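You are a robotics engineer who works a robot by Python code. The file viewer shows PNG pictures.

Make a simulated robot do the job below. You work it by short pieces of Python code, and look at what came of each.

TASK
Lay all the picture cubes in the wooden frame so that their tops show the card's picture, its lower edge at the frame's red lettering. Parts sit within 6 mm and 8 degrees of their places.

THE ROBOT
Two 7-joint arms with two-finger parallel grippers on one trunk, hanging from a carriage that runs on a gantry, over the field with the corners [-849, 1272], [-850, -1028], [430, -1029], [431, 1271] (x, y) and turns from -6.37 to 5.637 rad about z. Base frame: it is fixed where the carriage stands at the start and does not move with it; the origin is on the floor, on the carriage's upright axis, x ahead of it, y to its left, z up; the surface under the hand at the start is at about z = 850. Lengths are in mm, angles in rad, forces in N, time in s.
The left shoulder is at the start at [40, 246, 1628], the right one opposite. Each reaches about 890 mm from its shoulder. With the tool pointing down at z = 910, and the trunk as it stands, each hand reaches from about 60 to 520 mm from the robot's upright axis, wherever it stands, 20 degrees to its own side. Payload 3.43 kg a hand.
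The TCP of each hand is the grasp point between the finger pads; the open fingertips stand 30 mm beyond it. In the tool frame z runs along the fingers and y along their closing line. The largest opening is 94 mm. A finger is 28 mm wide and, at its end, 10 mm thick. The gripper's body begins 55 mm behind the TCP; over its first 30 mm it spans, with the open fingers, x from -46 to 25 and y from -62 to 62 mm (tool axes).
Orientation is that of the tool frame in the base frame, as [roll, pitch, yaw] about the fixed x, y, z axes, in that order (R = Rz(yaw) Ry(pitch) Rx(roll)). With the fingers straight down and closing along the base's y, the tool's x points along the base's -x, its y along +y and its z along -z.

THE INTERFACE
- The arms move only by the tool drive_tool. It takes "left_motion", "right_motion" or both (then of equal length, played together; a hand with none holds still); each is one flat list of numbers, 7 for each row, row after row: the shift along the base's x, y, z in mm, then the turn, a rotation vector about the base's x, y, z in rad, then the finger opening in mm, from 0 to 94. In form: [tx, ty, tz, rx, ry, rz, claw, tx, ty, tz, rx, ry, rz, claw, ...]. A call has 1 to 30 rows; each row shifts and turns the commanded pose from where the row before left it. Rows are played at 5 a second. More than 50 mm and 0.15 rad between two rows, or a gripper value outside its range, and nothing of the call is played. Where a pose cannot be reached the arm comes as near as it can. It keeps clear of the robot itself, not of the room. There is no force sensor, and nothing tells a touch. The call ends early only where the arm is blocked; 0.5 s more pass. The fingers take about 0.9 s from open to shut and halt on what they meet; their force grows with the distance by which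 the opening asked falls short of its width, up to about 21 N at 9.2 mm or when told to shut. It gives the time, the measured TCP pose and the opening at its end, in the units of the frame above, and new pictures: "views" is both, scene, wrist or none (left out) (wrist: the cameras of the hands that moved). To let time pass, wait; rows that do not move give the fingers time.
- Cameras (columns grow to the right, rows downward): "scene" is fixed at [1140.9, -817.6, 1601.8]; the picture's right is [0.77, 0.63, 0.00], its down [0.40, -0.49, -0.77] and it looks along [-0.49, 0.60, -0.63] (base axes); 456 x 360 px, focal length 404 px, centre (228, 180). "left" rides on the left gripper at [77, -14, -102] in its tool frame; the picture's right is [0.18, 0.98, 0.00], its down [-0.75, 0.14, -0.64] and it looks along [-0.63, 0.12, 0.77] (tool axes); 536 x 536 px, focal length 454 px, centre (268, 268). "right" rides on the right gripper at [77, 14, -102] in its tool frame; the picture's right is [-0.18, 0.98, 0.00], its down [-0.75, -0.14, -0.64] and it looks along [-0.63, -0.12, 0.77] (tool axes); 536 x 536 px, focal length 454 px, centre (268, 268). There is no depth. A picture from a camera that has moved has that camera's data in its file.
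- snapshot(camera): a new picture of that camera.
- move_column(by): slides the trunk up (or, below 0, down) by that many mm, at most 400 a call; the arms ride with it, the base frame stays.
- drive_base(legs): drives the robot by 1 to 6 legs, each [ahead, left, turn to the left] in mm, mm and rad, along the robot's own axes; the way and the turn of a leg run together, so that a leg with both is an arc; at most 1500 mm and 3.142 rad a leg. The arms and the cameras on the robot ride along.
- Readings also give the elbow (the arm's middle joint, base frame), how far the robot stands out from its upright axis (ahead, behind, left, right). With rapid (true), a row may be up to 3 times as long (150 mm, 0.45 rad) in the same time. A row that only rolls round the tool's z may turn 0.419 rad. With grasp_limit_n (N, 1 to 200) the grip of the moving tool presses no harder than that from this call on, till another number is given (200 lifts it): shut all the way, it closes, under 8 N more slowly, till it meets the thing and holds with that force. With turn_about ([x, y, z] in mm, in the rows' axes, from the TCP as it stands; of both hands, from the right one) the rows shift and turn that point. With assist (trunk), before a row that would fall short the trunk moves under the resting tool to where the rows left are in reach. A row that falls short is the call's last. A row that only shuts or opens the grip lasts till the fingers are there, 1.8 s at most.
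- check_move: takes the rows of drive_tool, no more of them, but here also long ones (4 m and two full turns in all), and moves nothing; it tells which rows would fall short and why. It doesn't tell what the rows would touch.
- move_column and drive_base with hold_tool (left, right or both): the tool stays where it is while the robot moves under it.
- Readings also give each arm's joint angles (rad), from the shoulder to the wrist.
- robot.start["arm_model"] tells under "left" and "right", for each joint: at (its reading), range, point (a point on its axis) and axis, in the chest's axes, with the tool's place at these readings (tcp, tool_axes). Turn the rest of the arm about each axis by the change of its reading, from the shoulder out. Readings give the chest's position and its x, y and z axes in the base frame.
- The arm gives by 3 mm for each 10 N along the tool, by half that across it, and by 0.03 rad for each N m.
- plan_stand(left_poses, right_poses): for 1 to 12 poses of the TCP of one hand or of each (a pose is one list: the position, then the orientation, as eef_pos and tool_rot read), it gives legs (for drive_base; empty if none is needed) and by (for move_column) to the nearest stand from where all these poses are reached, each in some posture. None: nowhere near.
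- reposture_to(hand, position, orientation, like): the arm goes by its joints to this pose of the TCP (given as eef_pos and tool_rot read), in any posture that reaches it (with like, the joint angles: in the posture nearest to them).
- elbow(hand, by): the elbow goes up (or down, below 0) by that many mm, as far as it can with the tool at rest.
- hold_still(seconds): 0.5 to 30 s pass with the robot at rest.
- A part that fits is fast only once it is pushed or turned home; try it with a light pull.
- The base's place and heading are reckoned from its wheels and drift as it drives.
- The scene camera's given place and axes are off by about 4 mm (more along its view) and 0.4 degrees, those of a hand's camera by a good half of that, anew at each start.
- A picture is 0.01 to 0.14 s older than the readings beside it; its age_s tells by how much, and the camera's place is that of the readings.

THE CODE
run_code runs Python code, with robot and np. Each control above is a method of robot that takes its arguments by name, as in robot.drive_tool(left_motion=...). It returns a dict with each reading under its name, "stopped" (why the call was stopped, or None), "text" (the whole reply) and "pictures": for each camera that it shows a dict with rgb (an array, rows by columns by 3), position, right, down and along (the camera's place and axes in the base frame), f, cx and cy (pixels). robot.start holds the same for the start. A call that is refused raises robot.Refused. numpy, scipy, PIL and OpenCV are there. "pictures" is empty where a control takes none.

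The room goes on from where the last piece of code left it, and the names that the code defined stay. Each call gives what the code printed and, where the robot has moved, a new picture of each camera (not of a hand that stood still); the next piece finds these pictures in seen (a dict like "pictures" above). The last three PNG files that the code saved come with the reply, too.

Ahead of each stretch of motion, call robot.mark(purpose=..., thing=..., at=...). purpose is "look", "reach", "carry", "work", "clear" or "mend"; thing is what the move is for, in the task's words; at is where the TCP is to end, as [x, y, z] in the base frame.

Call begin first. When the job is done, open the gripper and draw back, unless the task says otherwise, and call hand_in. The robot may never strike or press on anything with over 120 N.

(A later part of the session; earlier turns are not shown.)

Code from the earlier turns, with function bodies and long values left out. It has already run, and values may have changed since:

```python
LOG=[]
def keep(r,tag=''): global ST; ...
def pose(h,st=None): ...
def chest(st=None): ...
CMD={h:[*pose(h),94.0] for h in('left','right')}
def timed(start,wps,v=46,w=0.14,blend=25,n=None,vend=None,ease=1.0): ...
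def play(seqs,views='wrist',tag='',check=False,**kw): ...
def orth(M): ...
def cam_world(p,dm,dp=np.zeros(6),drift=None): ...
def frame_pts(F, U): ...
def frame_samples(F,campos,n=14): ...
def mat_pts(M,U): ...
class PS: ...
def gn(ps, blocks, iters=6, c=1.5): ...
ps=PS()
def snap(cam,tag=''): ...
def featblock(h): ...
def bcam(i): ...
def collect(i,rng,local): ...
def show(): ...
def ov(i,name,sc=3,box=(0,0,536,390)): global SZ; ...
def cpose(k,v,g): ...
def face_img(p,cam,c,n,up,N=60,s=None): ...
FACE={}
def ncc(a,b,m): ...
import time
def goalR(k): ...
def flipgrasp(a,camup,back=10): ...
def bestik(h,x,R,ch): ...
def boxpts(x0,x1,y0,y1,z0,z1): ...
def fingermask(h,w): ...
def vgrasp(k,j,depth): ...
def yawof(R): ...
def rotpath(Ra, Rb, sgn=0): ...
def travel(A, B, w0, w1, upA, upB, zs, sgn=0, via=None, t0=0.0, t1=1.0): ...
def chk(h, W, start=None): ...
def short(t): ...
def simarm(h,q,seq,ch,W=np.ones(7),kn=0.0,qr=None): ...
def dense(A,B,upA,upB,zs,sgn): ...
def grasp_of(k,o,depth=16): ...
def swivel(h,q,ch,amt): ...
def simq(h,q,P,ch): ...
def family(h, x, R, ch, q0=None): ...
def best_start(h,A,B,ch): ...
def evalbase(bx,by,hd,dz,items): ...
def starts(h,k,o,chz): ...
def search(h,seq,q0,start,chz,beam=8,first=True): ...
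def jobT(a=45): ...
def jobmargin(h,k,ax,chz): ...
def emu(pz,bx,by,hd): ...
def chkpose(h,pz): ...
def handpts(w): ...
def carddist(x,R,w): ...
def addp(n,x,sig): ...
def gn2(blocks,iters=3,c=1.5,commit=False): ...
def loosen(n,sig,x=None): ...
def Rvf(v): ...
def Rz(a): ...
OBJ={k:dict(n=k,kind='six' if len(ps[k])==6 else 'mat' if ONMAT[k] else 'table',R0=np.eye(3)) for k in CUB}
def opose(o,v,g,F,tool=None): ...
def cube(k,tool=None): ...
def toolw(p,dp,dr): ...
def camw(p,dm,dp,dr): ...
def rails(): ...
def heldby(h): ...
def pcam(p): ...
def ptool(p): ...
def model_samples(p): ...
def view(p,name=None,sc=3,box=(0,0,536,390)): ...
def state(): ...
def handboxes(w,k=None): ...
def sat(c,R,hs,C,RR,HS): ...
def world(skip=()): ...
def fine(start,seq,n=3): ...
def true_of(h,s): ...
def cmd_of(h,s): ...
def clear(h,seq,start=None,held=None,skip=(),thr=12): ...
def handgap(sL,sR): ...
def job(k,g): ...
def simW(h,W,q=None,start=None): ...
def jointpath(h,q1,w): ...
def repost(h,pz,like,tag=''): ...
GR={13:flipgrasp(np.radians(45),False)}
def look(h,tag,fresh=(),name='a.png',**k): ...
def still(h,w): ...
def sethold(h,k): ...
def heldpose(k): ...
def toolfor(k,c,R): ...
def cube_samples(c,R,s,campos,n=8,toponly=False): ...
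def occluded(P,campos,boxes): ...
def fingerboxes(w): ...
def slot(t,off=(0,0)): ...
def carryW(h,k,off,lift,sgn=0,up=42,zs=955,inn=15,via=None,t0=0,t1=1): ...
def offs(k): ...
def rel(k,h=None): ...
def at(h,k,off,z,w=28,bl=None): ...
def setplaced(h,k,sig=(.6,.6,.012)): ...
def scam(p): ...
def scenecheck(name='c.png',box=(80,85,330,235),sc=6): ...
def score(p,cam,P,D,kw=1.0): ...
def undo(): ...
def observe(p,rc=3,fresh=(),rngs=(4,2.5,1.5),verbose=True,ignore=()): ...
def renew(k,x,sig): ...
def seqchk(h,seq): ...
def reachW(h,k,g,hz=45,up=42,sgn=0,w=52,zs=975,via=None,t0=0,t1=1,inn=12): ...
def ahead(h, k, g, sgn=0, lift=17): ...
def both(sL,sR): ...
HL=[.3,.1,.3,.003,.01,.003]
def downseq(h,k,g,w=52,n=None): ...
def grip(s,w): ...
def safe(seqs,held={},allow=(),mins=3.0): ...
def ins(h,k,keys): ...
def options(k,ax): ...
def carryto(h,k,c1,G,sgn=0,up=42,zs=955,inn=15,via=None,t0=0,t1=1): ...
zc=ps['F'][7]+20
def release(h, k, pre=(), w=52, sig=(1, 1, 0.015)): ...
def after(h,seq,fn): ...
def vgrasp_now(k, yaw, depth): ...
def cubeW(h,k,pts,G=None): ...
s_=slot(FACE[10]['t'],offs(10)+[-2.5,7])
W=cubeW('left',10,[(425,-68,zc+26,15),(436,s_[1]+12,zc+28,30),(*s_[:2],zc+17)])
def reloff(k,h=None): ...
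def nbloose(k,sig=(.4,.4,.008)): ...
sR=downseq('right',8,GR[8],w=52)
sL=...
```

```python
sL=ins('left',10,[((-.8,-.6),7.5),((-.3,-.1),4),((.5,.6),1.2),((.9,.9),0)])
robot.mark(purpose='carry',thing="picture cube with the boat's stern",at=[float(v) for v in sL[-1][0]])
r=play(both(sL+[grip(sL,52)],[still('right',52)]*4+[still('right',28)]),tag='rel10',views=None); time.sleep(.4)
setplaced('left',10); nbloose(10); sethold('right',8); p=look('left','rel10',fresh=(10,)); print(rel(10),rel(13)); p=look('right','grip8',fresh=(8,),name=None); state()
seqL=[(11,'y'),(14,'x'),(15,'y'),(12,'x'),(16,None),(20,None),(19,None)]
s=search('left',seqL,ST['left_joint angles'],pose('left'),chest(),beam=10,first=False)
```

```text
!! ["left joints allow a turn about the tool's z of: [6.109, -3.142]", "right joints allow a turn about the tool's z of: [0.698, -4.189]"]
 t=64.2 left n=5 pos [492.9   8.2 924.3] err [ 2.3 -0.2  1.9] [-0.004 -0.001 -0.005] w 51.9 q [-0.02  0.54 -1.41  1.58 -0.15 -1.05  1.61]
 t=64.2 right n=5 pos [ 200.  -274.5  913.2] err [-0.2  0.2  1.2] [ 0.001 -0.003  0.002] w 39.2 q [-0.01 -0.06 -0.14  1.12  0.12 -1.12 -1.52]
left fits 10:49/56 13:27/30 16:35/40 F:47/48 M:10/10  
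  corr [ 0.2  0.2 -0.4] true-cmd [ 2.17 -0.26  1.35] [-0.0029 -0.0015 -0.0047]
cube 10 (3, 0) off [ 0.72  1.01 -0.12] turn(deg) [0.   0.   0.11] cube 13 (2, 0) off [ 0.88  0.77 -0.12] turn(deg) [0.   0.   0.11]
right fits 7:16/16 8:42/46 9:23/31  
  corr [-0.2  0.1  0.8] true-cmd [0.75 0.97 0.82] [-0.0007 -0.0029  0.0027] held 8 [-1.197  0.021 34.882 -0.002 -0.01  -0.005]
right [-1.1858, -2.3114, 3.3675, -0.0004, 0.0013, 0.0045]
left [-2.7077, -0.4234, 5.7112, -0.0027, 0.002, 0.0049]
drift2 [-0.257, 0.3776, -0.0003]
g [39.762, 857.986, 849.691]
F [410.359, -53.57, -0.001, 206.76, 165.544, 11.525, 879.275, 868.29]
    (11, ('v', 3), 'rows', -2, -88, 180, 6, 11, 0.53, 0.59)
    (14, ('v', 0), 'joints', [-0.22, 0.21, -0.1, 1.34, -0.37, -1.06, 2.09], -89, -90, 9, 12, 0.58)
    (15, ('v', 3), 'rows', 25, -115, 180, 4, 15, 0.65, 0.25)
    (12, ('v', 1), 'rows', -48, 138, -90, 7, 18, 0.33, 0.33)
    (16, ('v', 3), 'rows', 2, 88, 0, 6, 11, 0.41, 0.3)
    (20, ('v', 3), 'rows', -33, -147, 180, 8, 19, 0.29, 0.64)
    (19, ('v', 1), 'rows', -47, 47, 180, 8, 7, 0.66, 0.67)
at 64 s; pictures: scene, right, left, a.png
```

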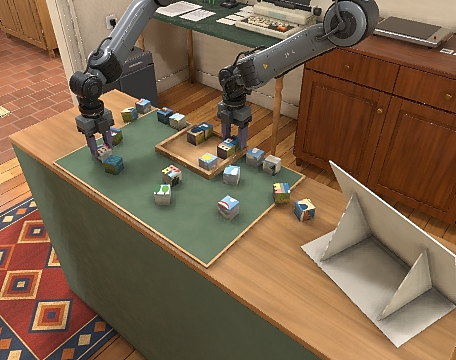

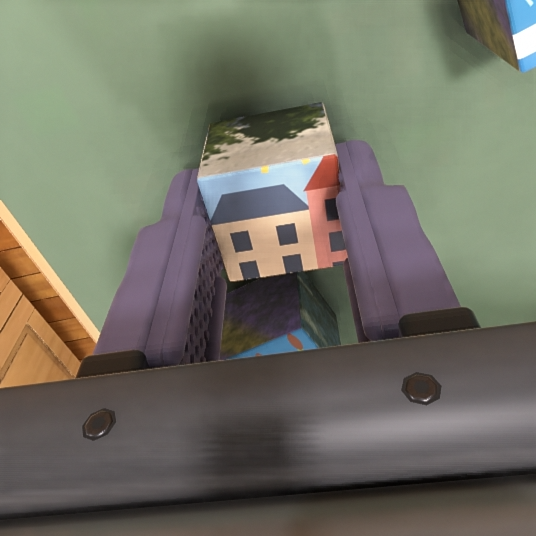

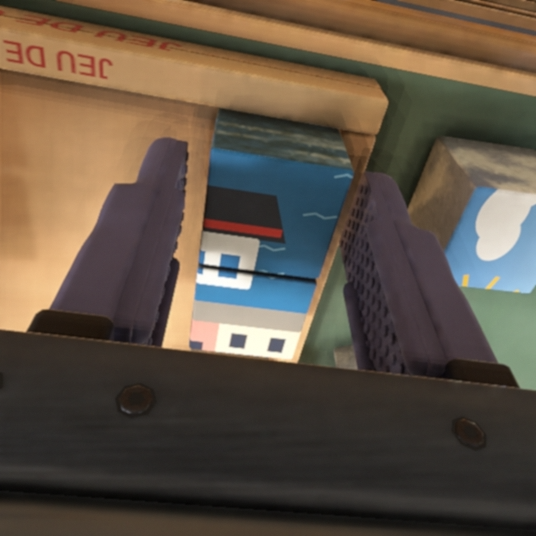

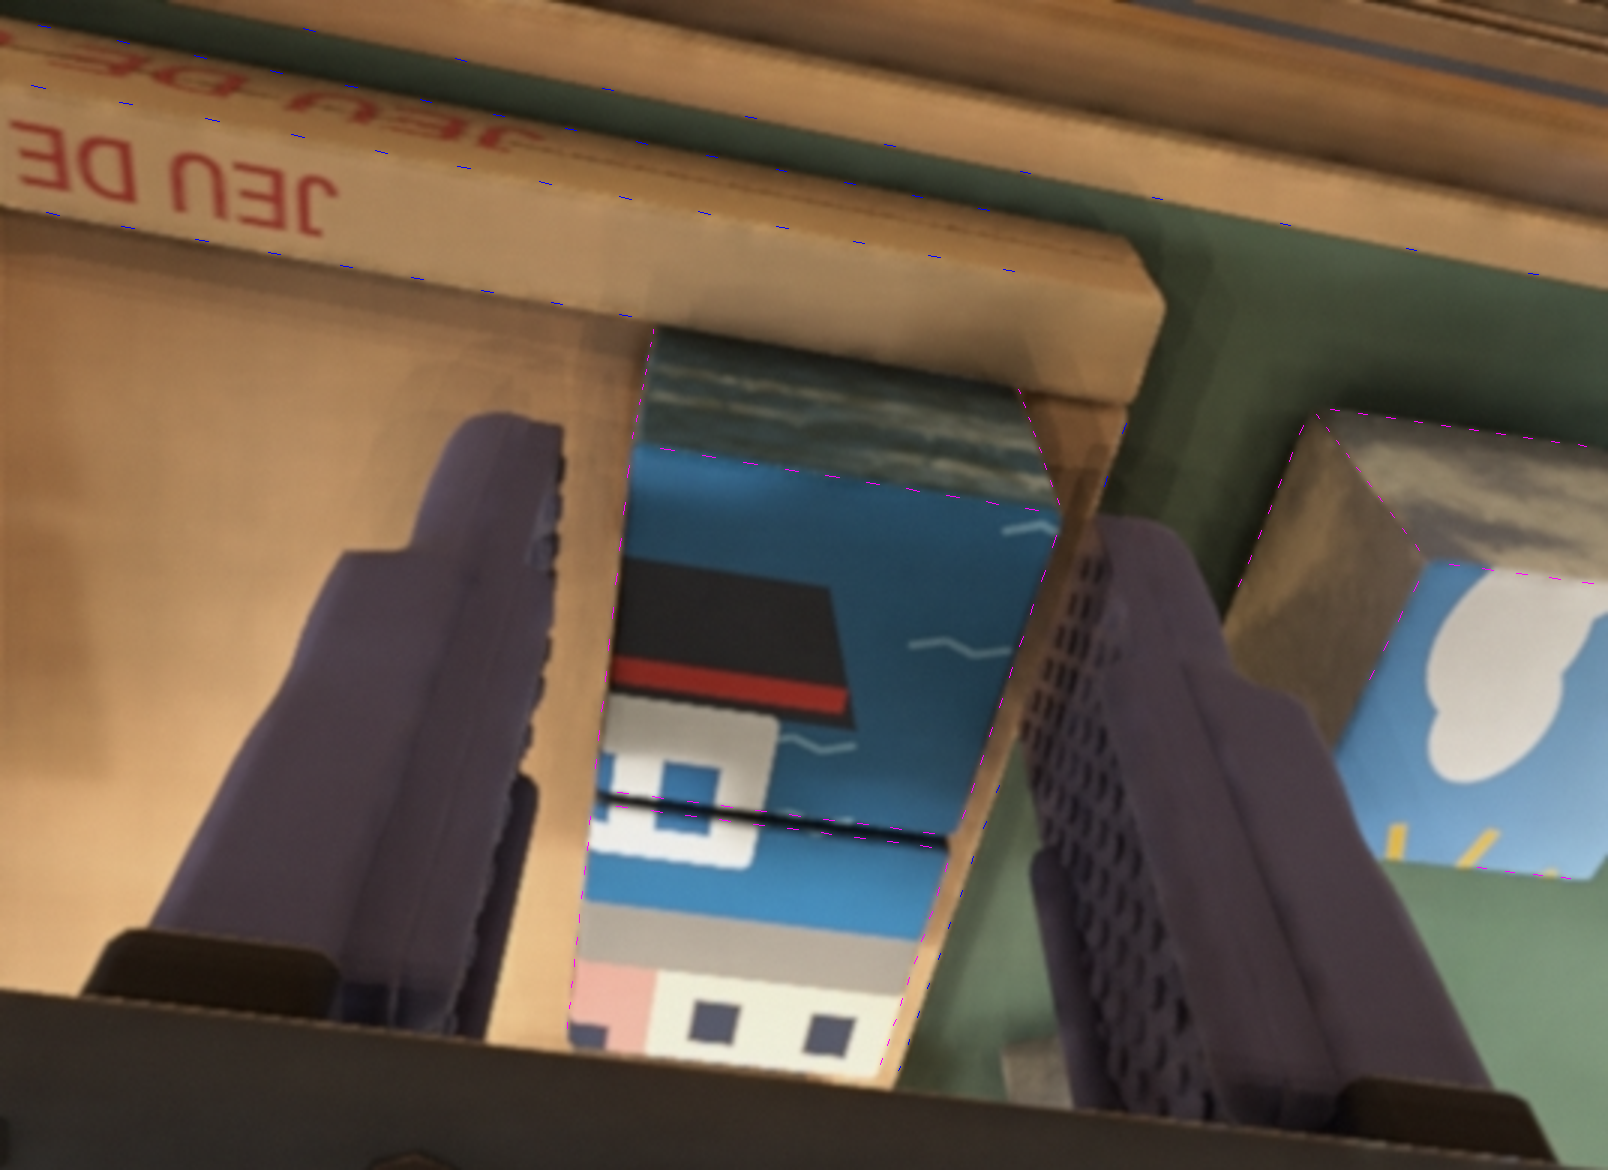

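```python
seqL=[(14,'x'),(15,'y'),(12,'x'),(16,None),(20,None),(19,None)]
s=search('left',seqL,ST['left_joint angles'],pose('left'),chest(),beam=10,first=False)
for j in(0,2):
    g=vgrasp(14,j,15)
    for s1 in(1,-1):
        W=reachW('left',14,g,sgn=s1,zs=985,hz=40,up=30); Wa=W+ahead('left',14,g,lift=45)
        print(j,s1,len(timed(CMD['left'],W)),simW('left',Wa),seqchk('left',timed(CMD['left'],Wa)))
```

```text
(14, ('v', 0), 'rows', 89, -89, -90, 12, 12, 0.64, 0.6)
    (15, ('v', 3), 'rows', 25, -115, 180, 4, 15, 0.66, 0.23)
    (12, ('v', 1), 'rows', -48, 138, -90, 7, 18, 0.31, 0.33)
    (16, ('v', 2), 'rows', -88, 88, -90, 11, 11, 0.32, 0.33)
    (20, ('v', 2), 'rows', -33, -147, 90, 8, 19, 0.65, 0.44)
    (19, ('v', 1), 'rows', 43, 47, 180, 8, 7, 0.39, 0.39)
0 1 13 (array([ 0.16,  0.28, -1.25,  1.33, -0.51, -1.06,  1.76]), array([0.8 , 0.68, 1.17, 0.72, 0.75, 0.75, 0.63]), 310) every row is in reach
0 -1 36 (array([ 0.98, -0.17, -2.57,  1.32, -0.57, -0.38, -3.  ]), array([1.12, 0.23, 0.  , 0.74, 0.8 , 0.88, 0.  ]), 172) left hand short: row 29, 30 (row 29: joint 3, 7 at its end (1 is at the shoulder); short by 4.0 mm and 0.017 rad; another posture of the arm reaches the last pose)
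2 1 35 (array([-0.39, -0.34, -0.34,  1.29,  0.71, -0.87,  2.81]), array([0.57, 0.  , 1.17, 0.71, 0.49, 0.79, 0.  ]), 112) left hand short: row 16, 17, 18, 19, 20, 21, 22, 23, 24, 25, 26, 27, 29, 30 (row 16: the arm would meet the robot's body; short by 3.0 mm and 0.052 rad; another posture of the arm reaches the last pose)
2 -1 13 (array([ 0.62,  0.19, -1.91,  1.29, -0.74, -0.74, -0.58]), array([1.11, 0.59, 0.65, 0.74, 0.51, 0.88, 1.38]), 279) every row is in reach
at 64 s; pictures: scene
```

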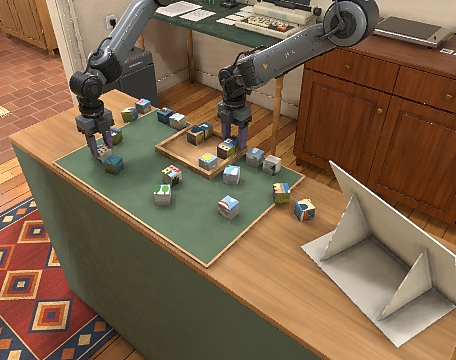

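```python
def slotmid(k):
    # offset that centres the cube between placed neighbours (None where a side is free or a rail)
    r,c=FACE[k]['t']; pl={FACE[j]['t']:j for j,o in OBJ.items() if o['kind']=='frame' and j!=k}; out=[]
    for ax,(a,b) in enumerate((((r,c+1),(r,c-1)),((r-1,c),(r+1,c)))):
        lo=reloff(pl[a])[ax]-1 if a in pl else None; hi=reloff(pl[b])[ax]+1 if b in pl else None
        out.append((None if lo is None else round(float(lo),2),None if hi is None else round(float(hi),2)))
    return out
GR[14]=vgrasp(14,0,15); print(slotmid(8))
sL=timed(CMD['left'],reachW('left',14,GR[14],sgn=1,zs=985,hz=40,up=30))
sR=timed(CMD['right'],carryW('right',8,np.array([-1.5,0.2]),45,zs=950,inn=10),vend=10)
if safe(both(sL,sR),allow=[('cube','mat')]):
    robot.mark(purpose='carry',thing="picture cube with the cream house",at=[float(v) for v in sR[-1][0]])
    r=play(both(sL,sR),tag='hov8',views=None); time.sleep(.5); loosen(OBJ[8]['n'],HL); p=look('right','hov8',fresh=(8,)); print(rel(8,'right'),slotmid(8)); p=look('left','pre14',name=None)
```

```text
[(None, None), (-1.44, 1.77)]
left 13 {'tip-10': (5.6, 0.7), 'tip-13': (6.4, 0.3)}
right 15 {'cube-mat': (7.2, 0.3), 'cube-9': (10.6, 2.0), 'cube-13': (5.4, 15.0), 'cube-17': (5.4, 15.0)}
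hands (34, 'cam', 'cam', 15.0)
15 rows: every row is in reach
  !! ["left joints allow a turn about the tool's z of: [6.283, -1.92]", "right joints allow a turn about the tool's z of: [1.396, -2.967]"]
 t=67.7 left n=15 pos [ 655.7 -217.1  955.2] err [3.1 0.9 3.7] [0.003 0.001 0.003] w 51.9 q [-0.25  0.3  -0.12  1.49 -0.64 -1.13  2.4 ]
 t=67.7 right n=15 pos [490.9 -76.8 968. ] err [ 0.9 -1.   0.6] [-0.001 -0.001 -0.002] w 39.0 q [ 0.02  0.   -1.26  1.28 -0.02 -1.28 -1.9 ]
right fits 3:19/20 5:23/24 8:40/46 10:40/40 13:10/10 15:56/58 17:24/26 18:22/28 F:14/21  
  corr [0.6 0.2 0.7] true-cmd [ 0.41  0.93 -0.04] [ 0.0018  0.0009 -0.001 ] held 8 [-1.358 -0.068 35.156 -0.003 -0.006 -0.005]
cube 8 (1, 0) off [-1.87  0.44 43.9 ] turn(deg) [-0.09  0.31 -0.22] [(None, None), (-1.47, 1.75)]
left fits 14:70/70 19:6/9 M:8/8  
  corr [ 0.4  0.7 -1.4] true-cmd [3.21 1.55 2.56] [0.0049 0.0023 0.0003]
at 68 s; pictures: scene, right, left, a.png
```

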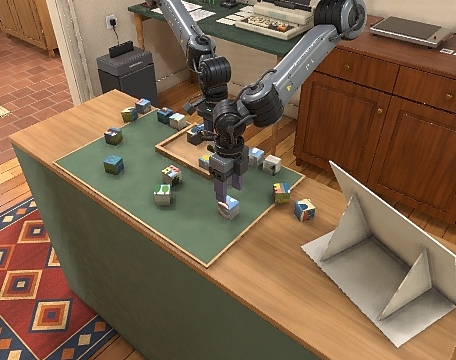

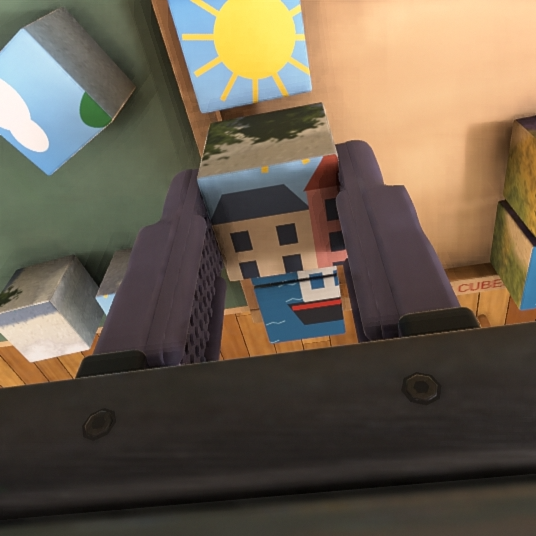

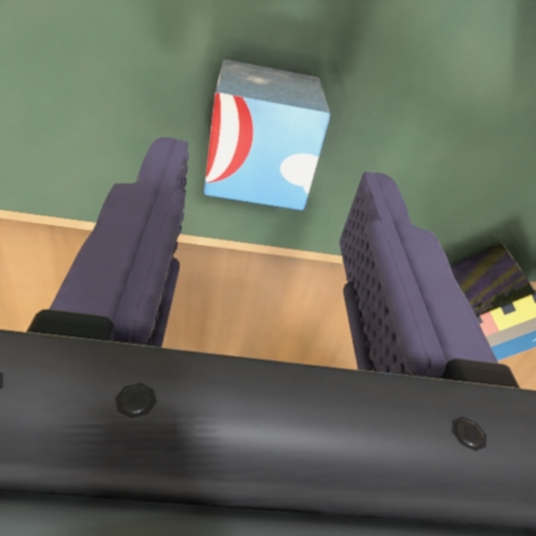

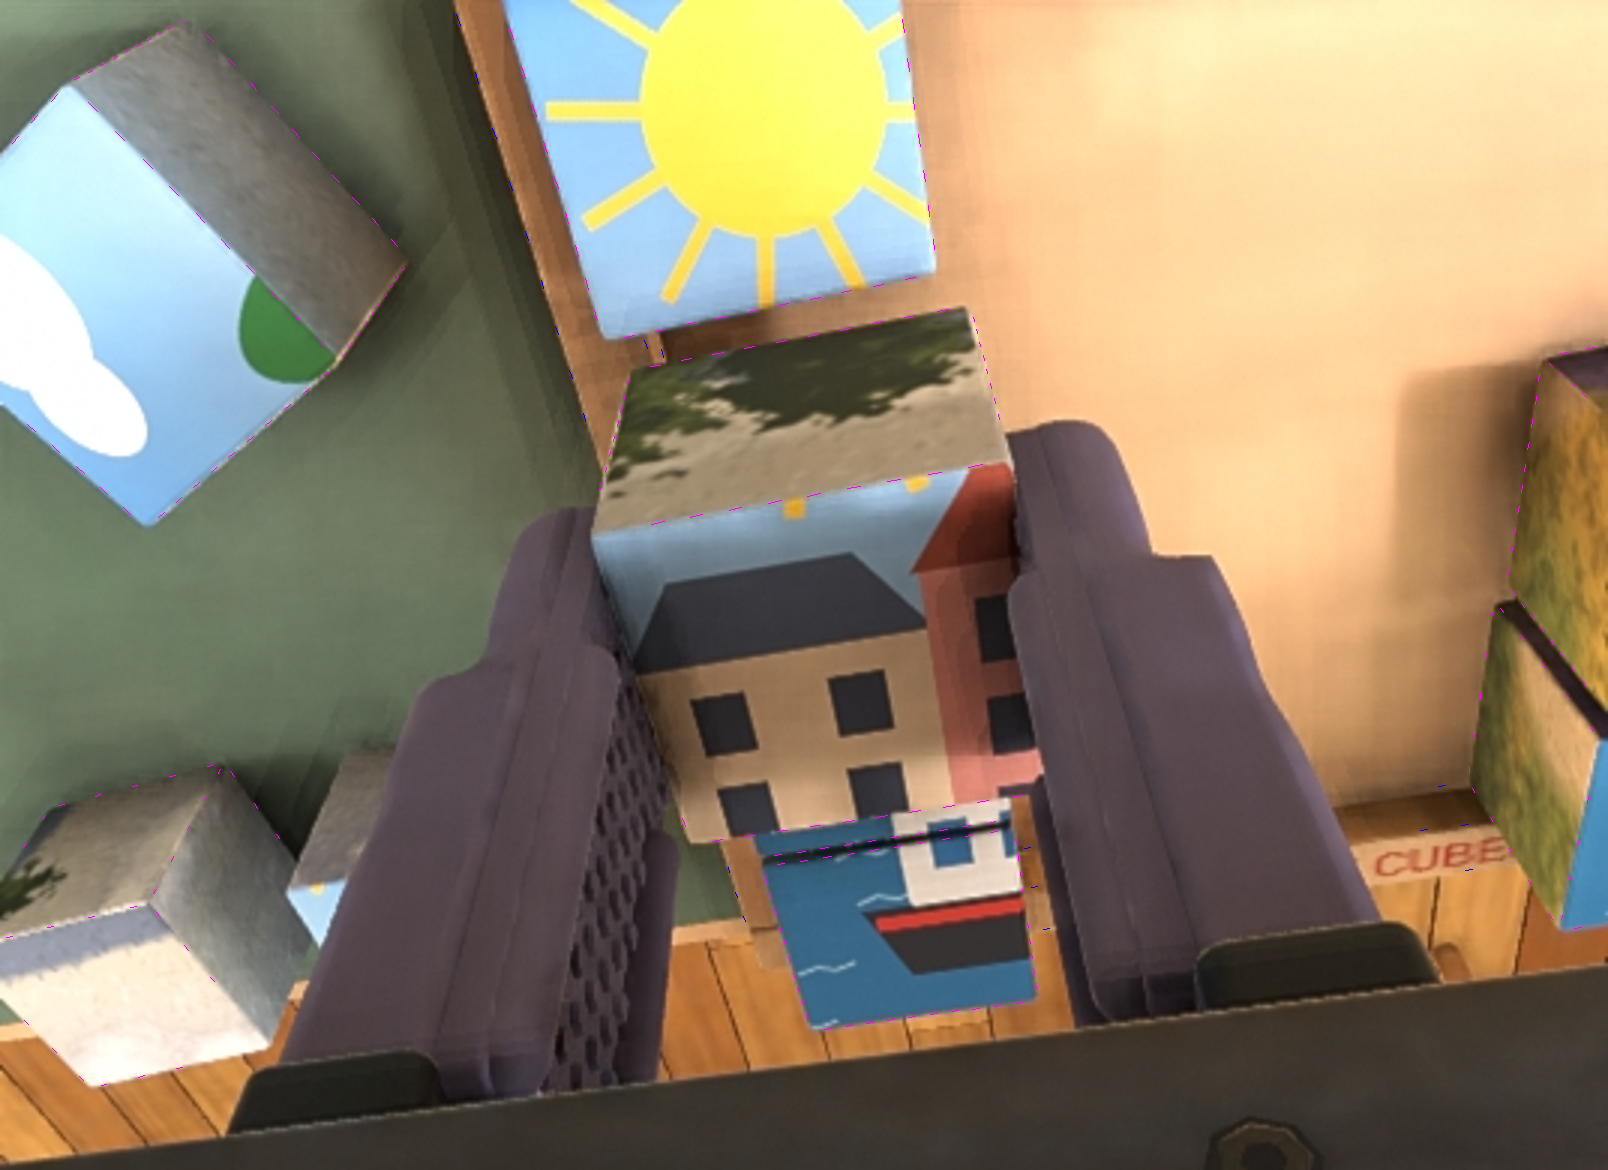

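```python
def step(seqs,tag):
    r=play(seqs,tag=tag,views=None); time.sleep(.35); return r
sR=ins('right',8,[((-1.7,.2),42),((-1.6,.15),38.5),((-1.5,.1),34)])
robot.mark(purpose='carry',thing="picture cube with the cream house",at=[float(v) for v in at('right',8,offs(8),0)[0]])
step({'right':sR},'in8'); loosen(OBJ[8]['n'],HL); p=look('right','in8',name='b.png'); print(rel(8,'right'),slotmid(8)); o=reloff(8,'right')
if o[2]<37 and not p['bad']:
    sR=ins('right',8,[((-1.3,o[1]-.2),26),((-1.2,-.4),16),((-1,-.7),8),((0,-1),3),((.8,-1.2),0.5),((.9,-1.2),0)])
    step({'right':sR+[grip(sR,52)]},'rel8'); setplaced('right',8); nbloose(8); p=look('right','rel8',fresh=(8,)); print(rel(8),rel(17),rel(13))
```

```text
!! ["right joints allow a turn about the tool's z of: [1.396, -2.967]"]
 t=68.8 right n=3 pos [490.3 -76.4 957.4] err [ 0.1 -0.2 -0.1] [0.001 0.    0.003] w 39.0 q [ 0.02 -0.   -1.25  1.24 -0.04 -1.25 -1.91]
right fits 3:27/28 5:18/19 8:32/36 10:28/28 13:16/16 15:53/55 17:28/28 18:20/25 F:14/19  
  corr [ 0.5 -0.2 -0.4] true-cmd [0.23 0.59 0.64] [0.0039 0.0013 0.001 ] held 8 [-1.661 -0.167 35.428 -0.004 -0.01  -0.005]
cube 8 (1, 0) off [-1.59  0.11 34.43] turn(deg) [0.39 0.06 0.12] [(None, None), (-1.45, 1.72)]
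  !! ["right joints allow a turn about the tool's z of: [0.873, -2.443]"]
 t=70.6 right n=7 pos [491.9 -76.8 923.6] err [-0.8  0.5  0.5] [-0.002  0.004  0.004] w 51.8 q [ 0.04 -0.06 -1.28  1.07 -0.02 -1.13 -1.89]
right fits 8:40/41 13:29/30 15:39/41 17:35/37 18:10/11 F:16/16  
  corr [-0.3  0.4  0.8] true-cmd [-0.43  1.45  0.01] [-0.0028  0.0046  0.003 ]
cube 8 (1, 0) off [ 0.5  -1.17 -0.12] turn(deg) [ 0.    0.   -0.38] cube 17 (0, 0) off [ 1.02 -0.51 -0.12] turn(deg) [ 0.    0.   -0.13] cube 13 (2, 0) off [ 1.    0.42 -0.12] turn(deg) [0.   0.   0.22]
at 71 s; pictures: scene, right, b.png, a.png
```

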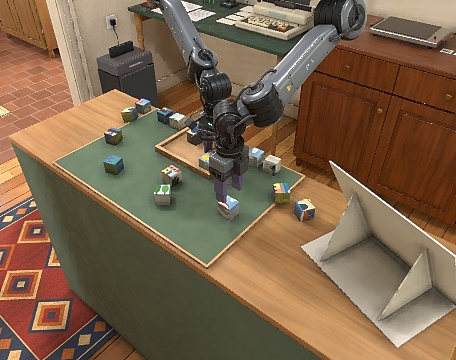

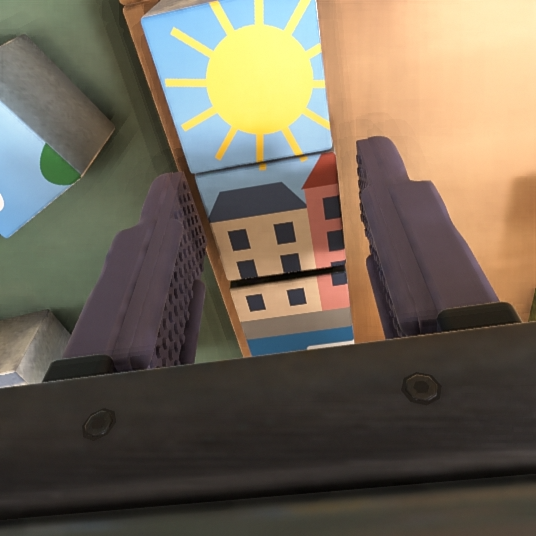

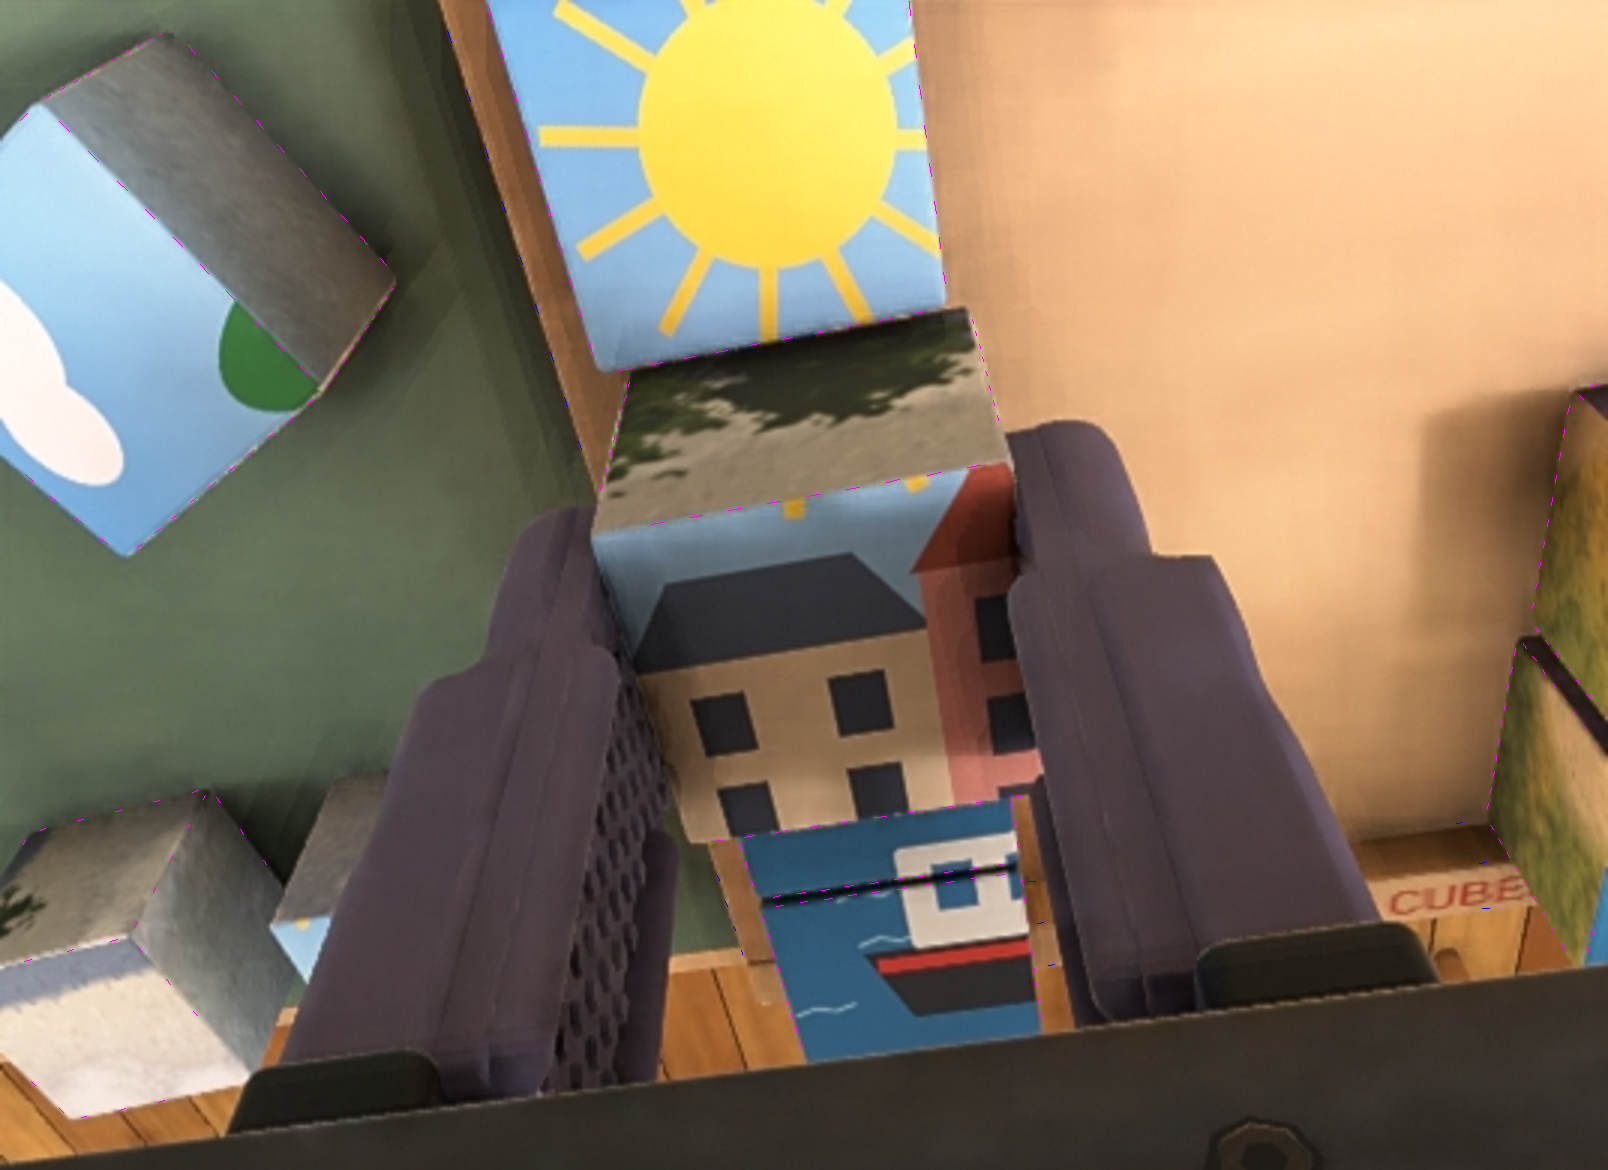

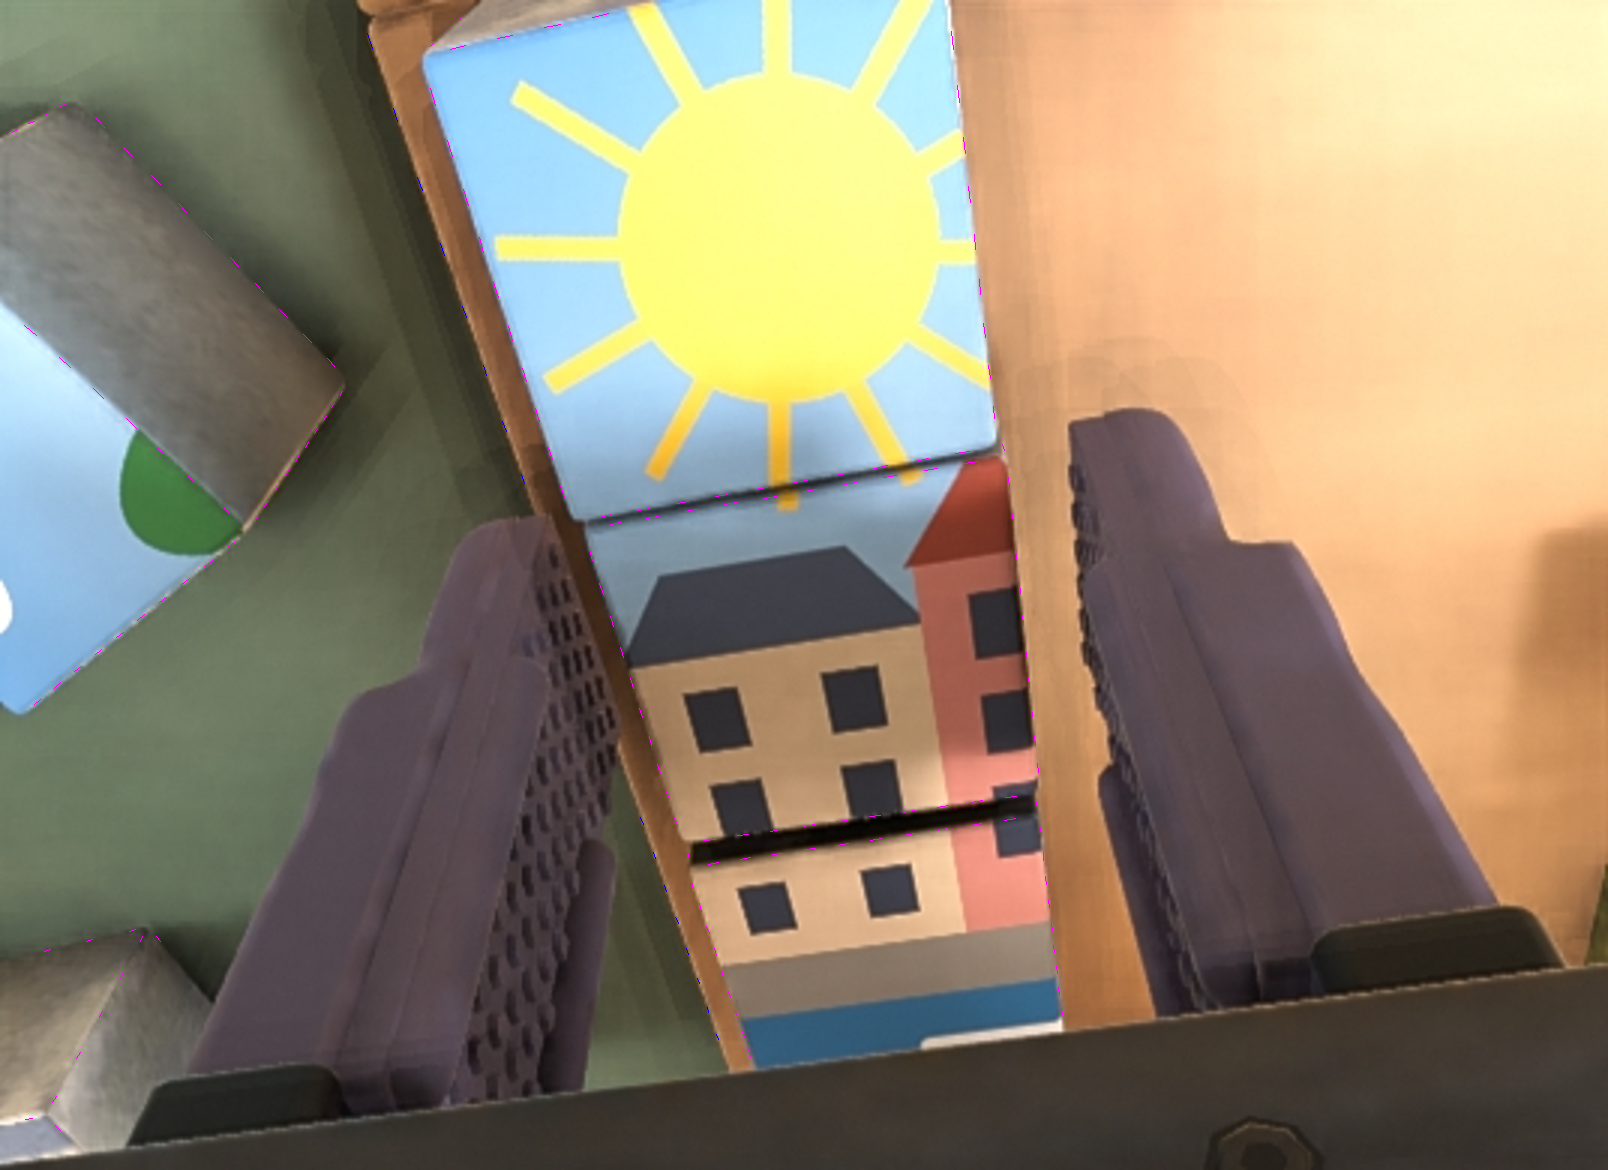

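```python
GR[11]=vgrasp(11,1,15); W=reachW('right',11,GR[11],zs=975,hz=38,up=28); Wa=W+ahead('right',11,GR[11],lift=17)
t=seqchk('right',timed(CMD['right'],Wa)); print(simW('right',Wa),t)
sR=timed(CMD['right'],W)
if 'every row' in t and safe({'right':sR}):
    robot.mark(purpose='reach',thing="picture cube with the pink and yellow houses",at=[float(v) for v in job(11,GR[11])[0][0]])
    step({'right':sR},'pre11'); p=look('right','pre11',name=None)
    sR=downseq('right',11,GR[11])
    if not p['bad'] and safe({'right':sR}):
        step({'right':sR+[grip(sR,28)]},'grip11'); sethold('right',11); p=look('right','grip11',fresh=(11,),name=None)
```

```text
(array([-0.21, -0.11, -0.96,  1.16,  0.51, -1.07, -1.14]), array([0.93, 0.27, 1.3 , 0.82, 0.89, 0.66, 0.95]), 176) every row is in reach
right 6 {'tip-8': (5.3, 1.0), 'tip-13': (9.3, 0.3), 'tip-17': (4.9, 0.7)}
hands (28, 'cam', 'body', 3.0)
6 rows: every row is in reach
  !! ["right joints allow a turn about the tool's z of: [0.698, -2.967]"]
 t=72.3 right n=6 pos [ 445.1 -220.3  949.5] err [-0.4 -0.6 -1.4] [-0.002 -0.004  0.003] w 51.8 q [ 0.16 -0.08 -0.9   1.04 -0.22 -1.19 -2.05]
right fits 11:69/70 12:10/13 17:21/26 F:31/42  
  corr [-1.1  1.   0.4] true-cmd [-0.1   0.67 -0.84] [-0.0004 -0.0065  0.0036]
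right 5 {'tip-11': (6.1, 2.0), 'finger-11': (7.1, 5.0)}
hands (52, 'cam', 'body', 5.0)
5 rows: every row is in reach
  !! ["right joints allow a turn about the tool's z of: [0.0, -2.618]"]
 t=74.2 right n=6 pos [ 445.2 -219.5  913.3] err [-0.2 -0.5 -0.4] [-0.002  0.    -0.   ] w 39.3 q [ 0.22 -0.14 -0.95  0.81 -0.18 -1.05 -2.04]
right fits 11:44/47 12:22/27 F:14/22  
  corr [-0.4  1.  -0.7] true-cmd [-0.06  1.05 -1.81] [-0.0009  0.001   0.0016] held 11 [-0.293 -0.207 34.693  0.01  -0.011 -0.001]
at 74 s; pictures: scene, right
```

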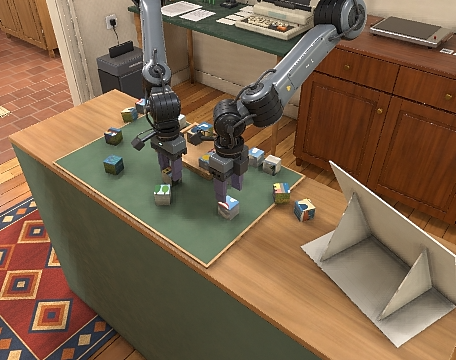

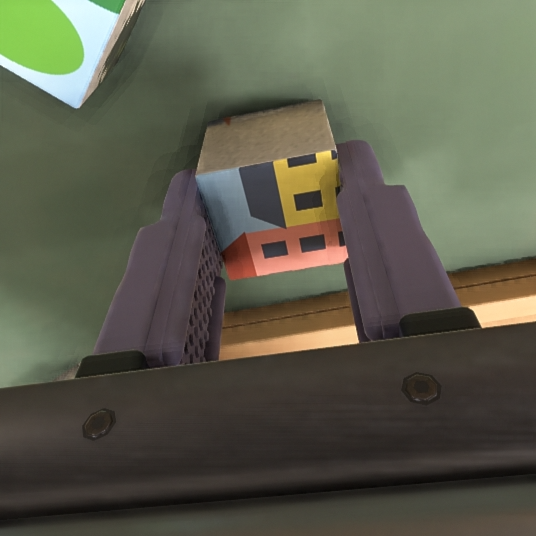

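```python
def carry_and_look(h,k,off,lift,other=None,name=None,thing='',allow=(),**kw):
    s=timed(CMD[h],carryW(h,k,np.array(off,float),lift,**kw),vend=10); seqs={h:s}; seqs.update(other or {})
    if not safe(seqs,allow=[('cube','mat'),('cube','table')]+list(allow)): return None
    robot.mark(purpose='carry',thing=thing,at=[float(v) for v in s[-1][0]])
    step(seqs,'hov%d'%k); loosen(OBJ[k]['n'],HL); p=look(h,'hov%d'%k,fresh=(k,),name=name); print(rel(k,h),slotmid(k)); return p
NAME={1:"balloon's right half",2:'small arch',4:"boat's bow",6:'balloon basket and roof',7:"boat's middle",9:'reeds',11:'pink and yellow houses',12:'trees',14:"balloon's left half",15:'cloud and treetop',16:'cloud and sun rays',18:"bridge's crown",19:'quay and yellow house',20:"bridge's first arch"}
def T(k): return 'picture cube with the '+NAME[k]
p=carry_and_look('right',11,(-6,-1),10,thing=T(11),name='a.png',zs=945,inn=36)
```

```text
right 15 {'cube-mat': (6.5, 0.3), 'cube-8': (6.8, 12.3), 'cube-17': (7.2, 12.3), 'cube-13': (8.3, 13.0), 'cube-floor': (10.1, 15.0)}
hands (47, 'cam', 'body', 3.5)
15 rows: every row is in reach
  !! ["right joints allow a turn about the tool's z of: [0.175, -4.538]"]
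 t=77.7 right n=15 pos [443.6 -77.3 935.2] err [-1.9 -1.   0.5] [-0.001 -0.003  0.001] w 39.3 q [-0.22 -0.09 -0.95  1.22  0.55 -1.12 -1.18]
right fits 8:21/23 10:30/31 11:46/47 13:13/15 17:14/14 F:25/32  
  corr [ 0.3 -0.9  0. ] true-cmd [-1.05 -0.99  0.57] [-0.0008 -0.0026  0.0008] held 11 [-0.464 -0.243 34.905  0.009 -0.013  0.   ]
cube 11 (1, 1) off [-6.69 -3.08 12.15] turn(deg) [ 0.04 -0.37 -0.11] [(None, 1.5), (None, None)]
at 78 s; pictures: scene, right, a.png
```

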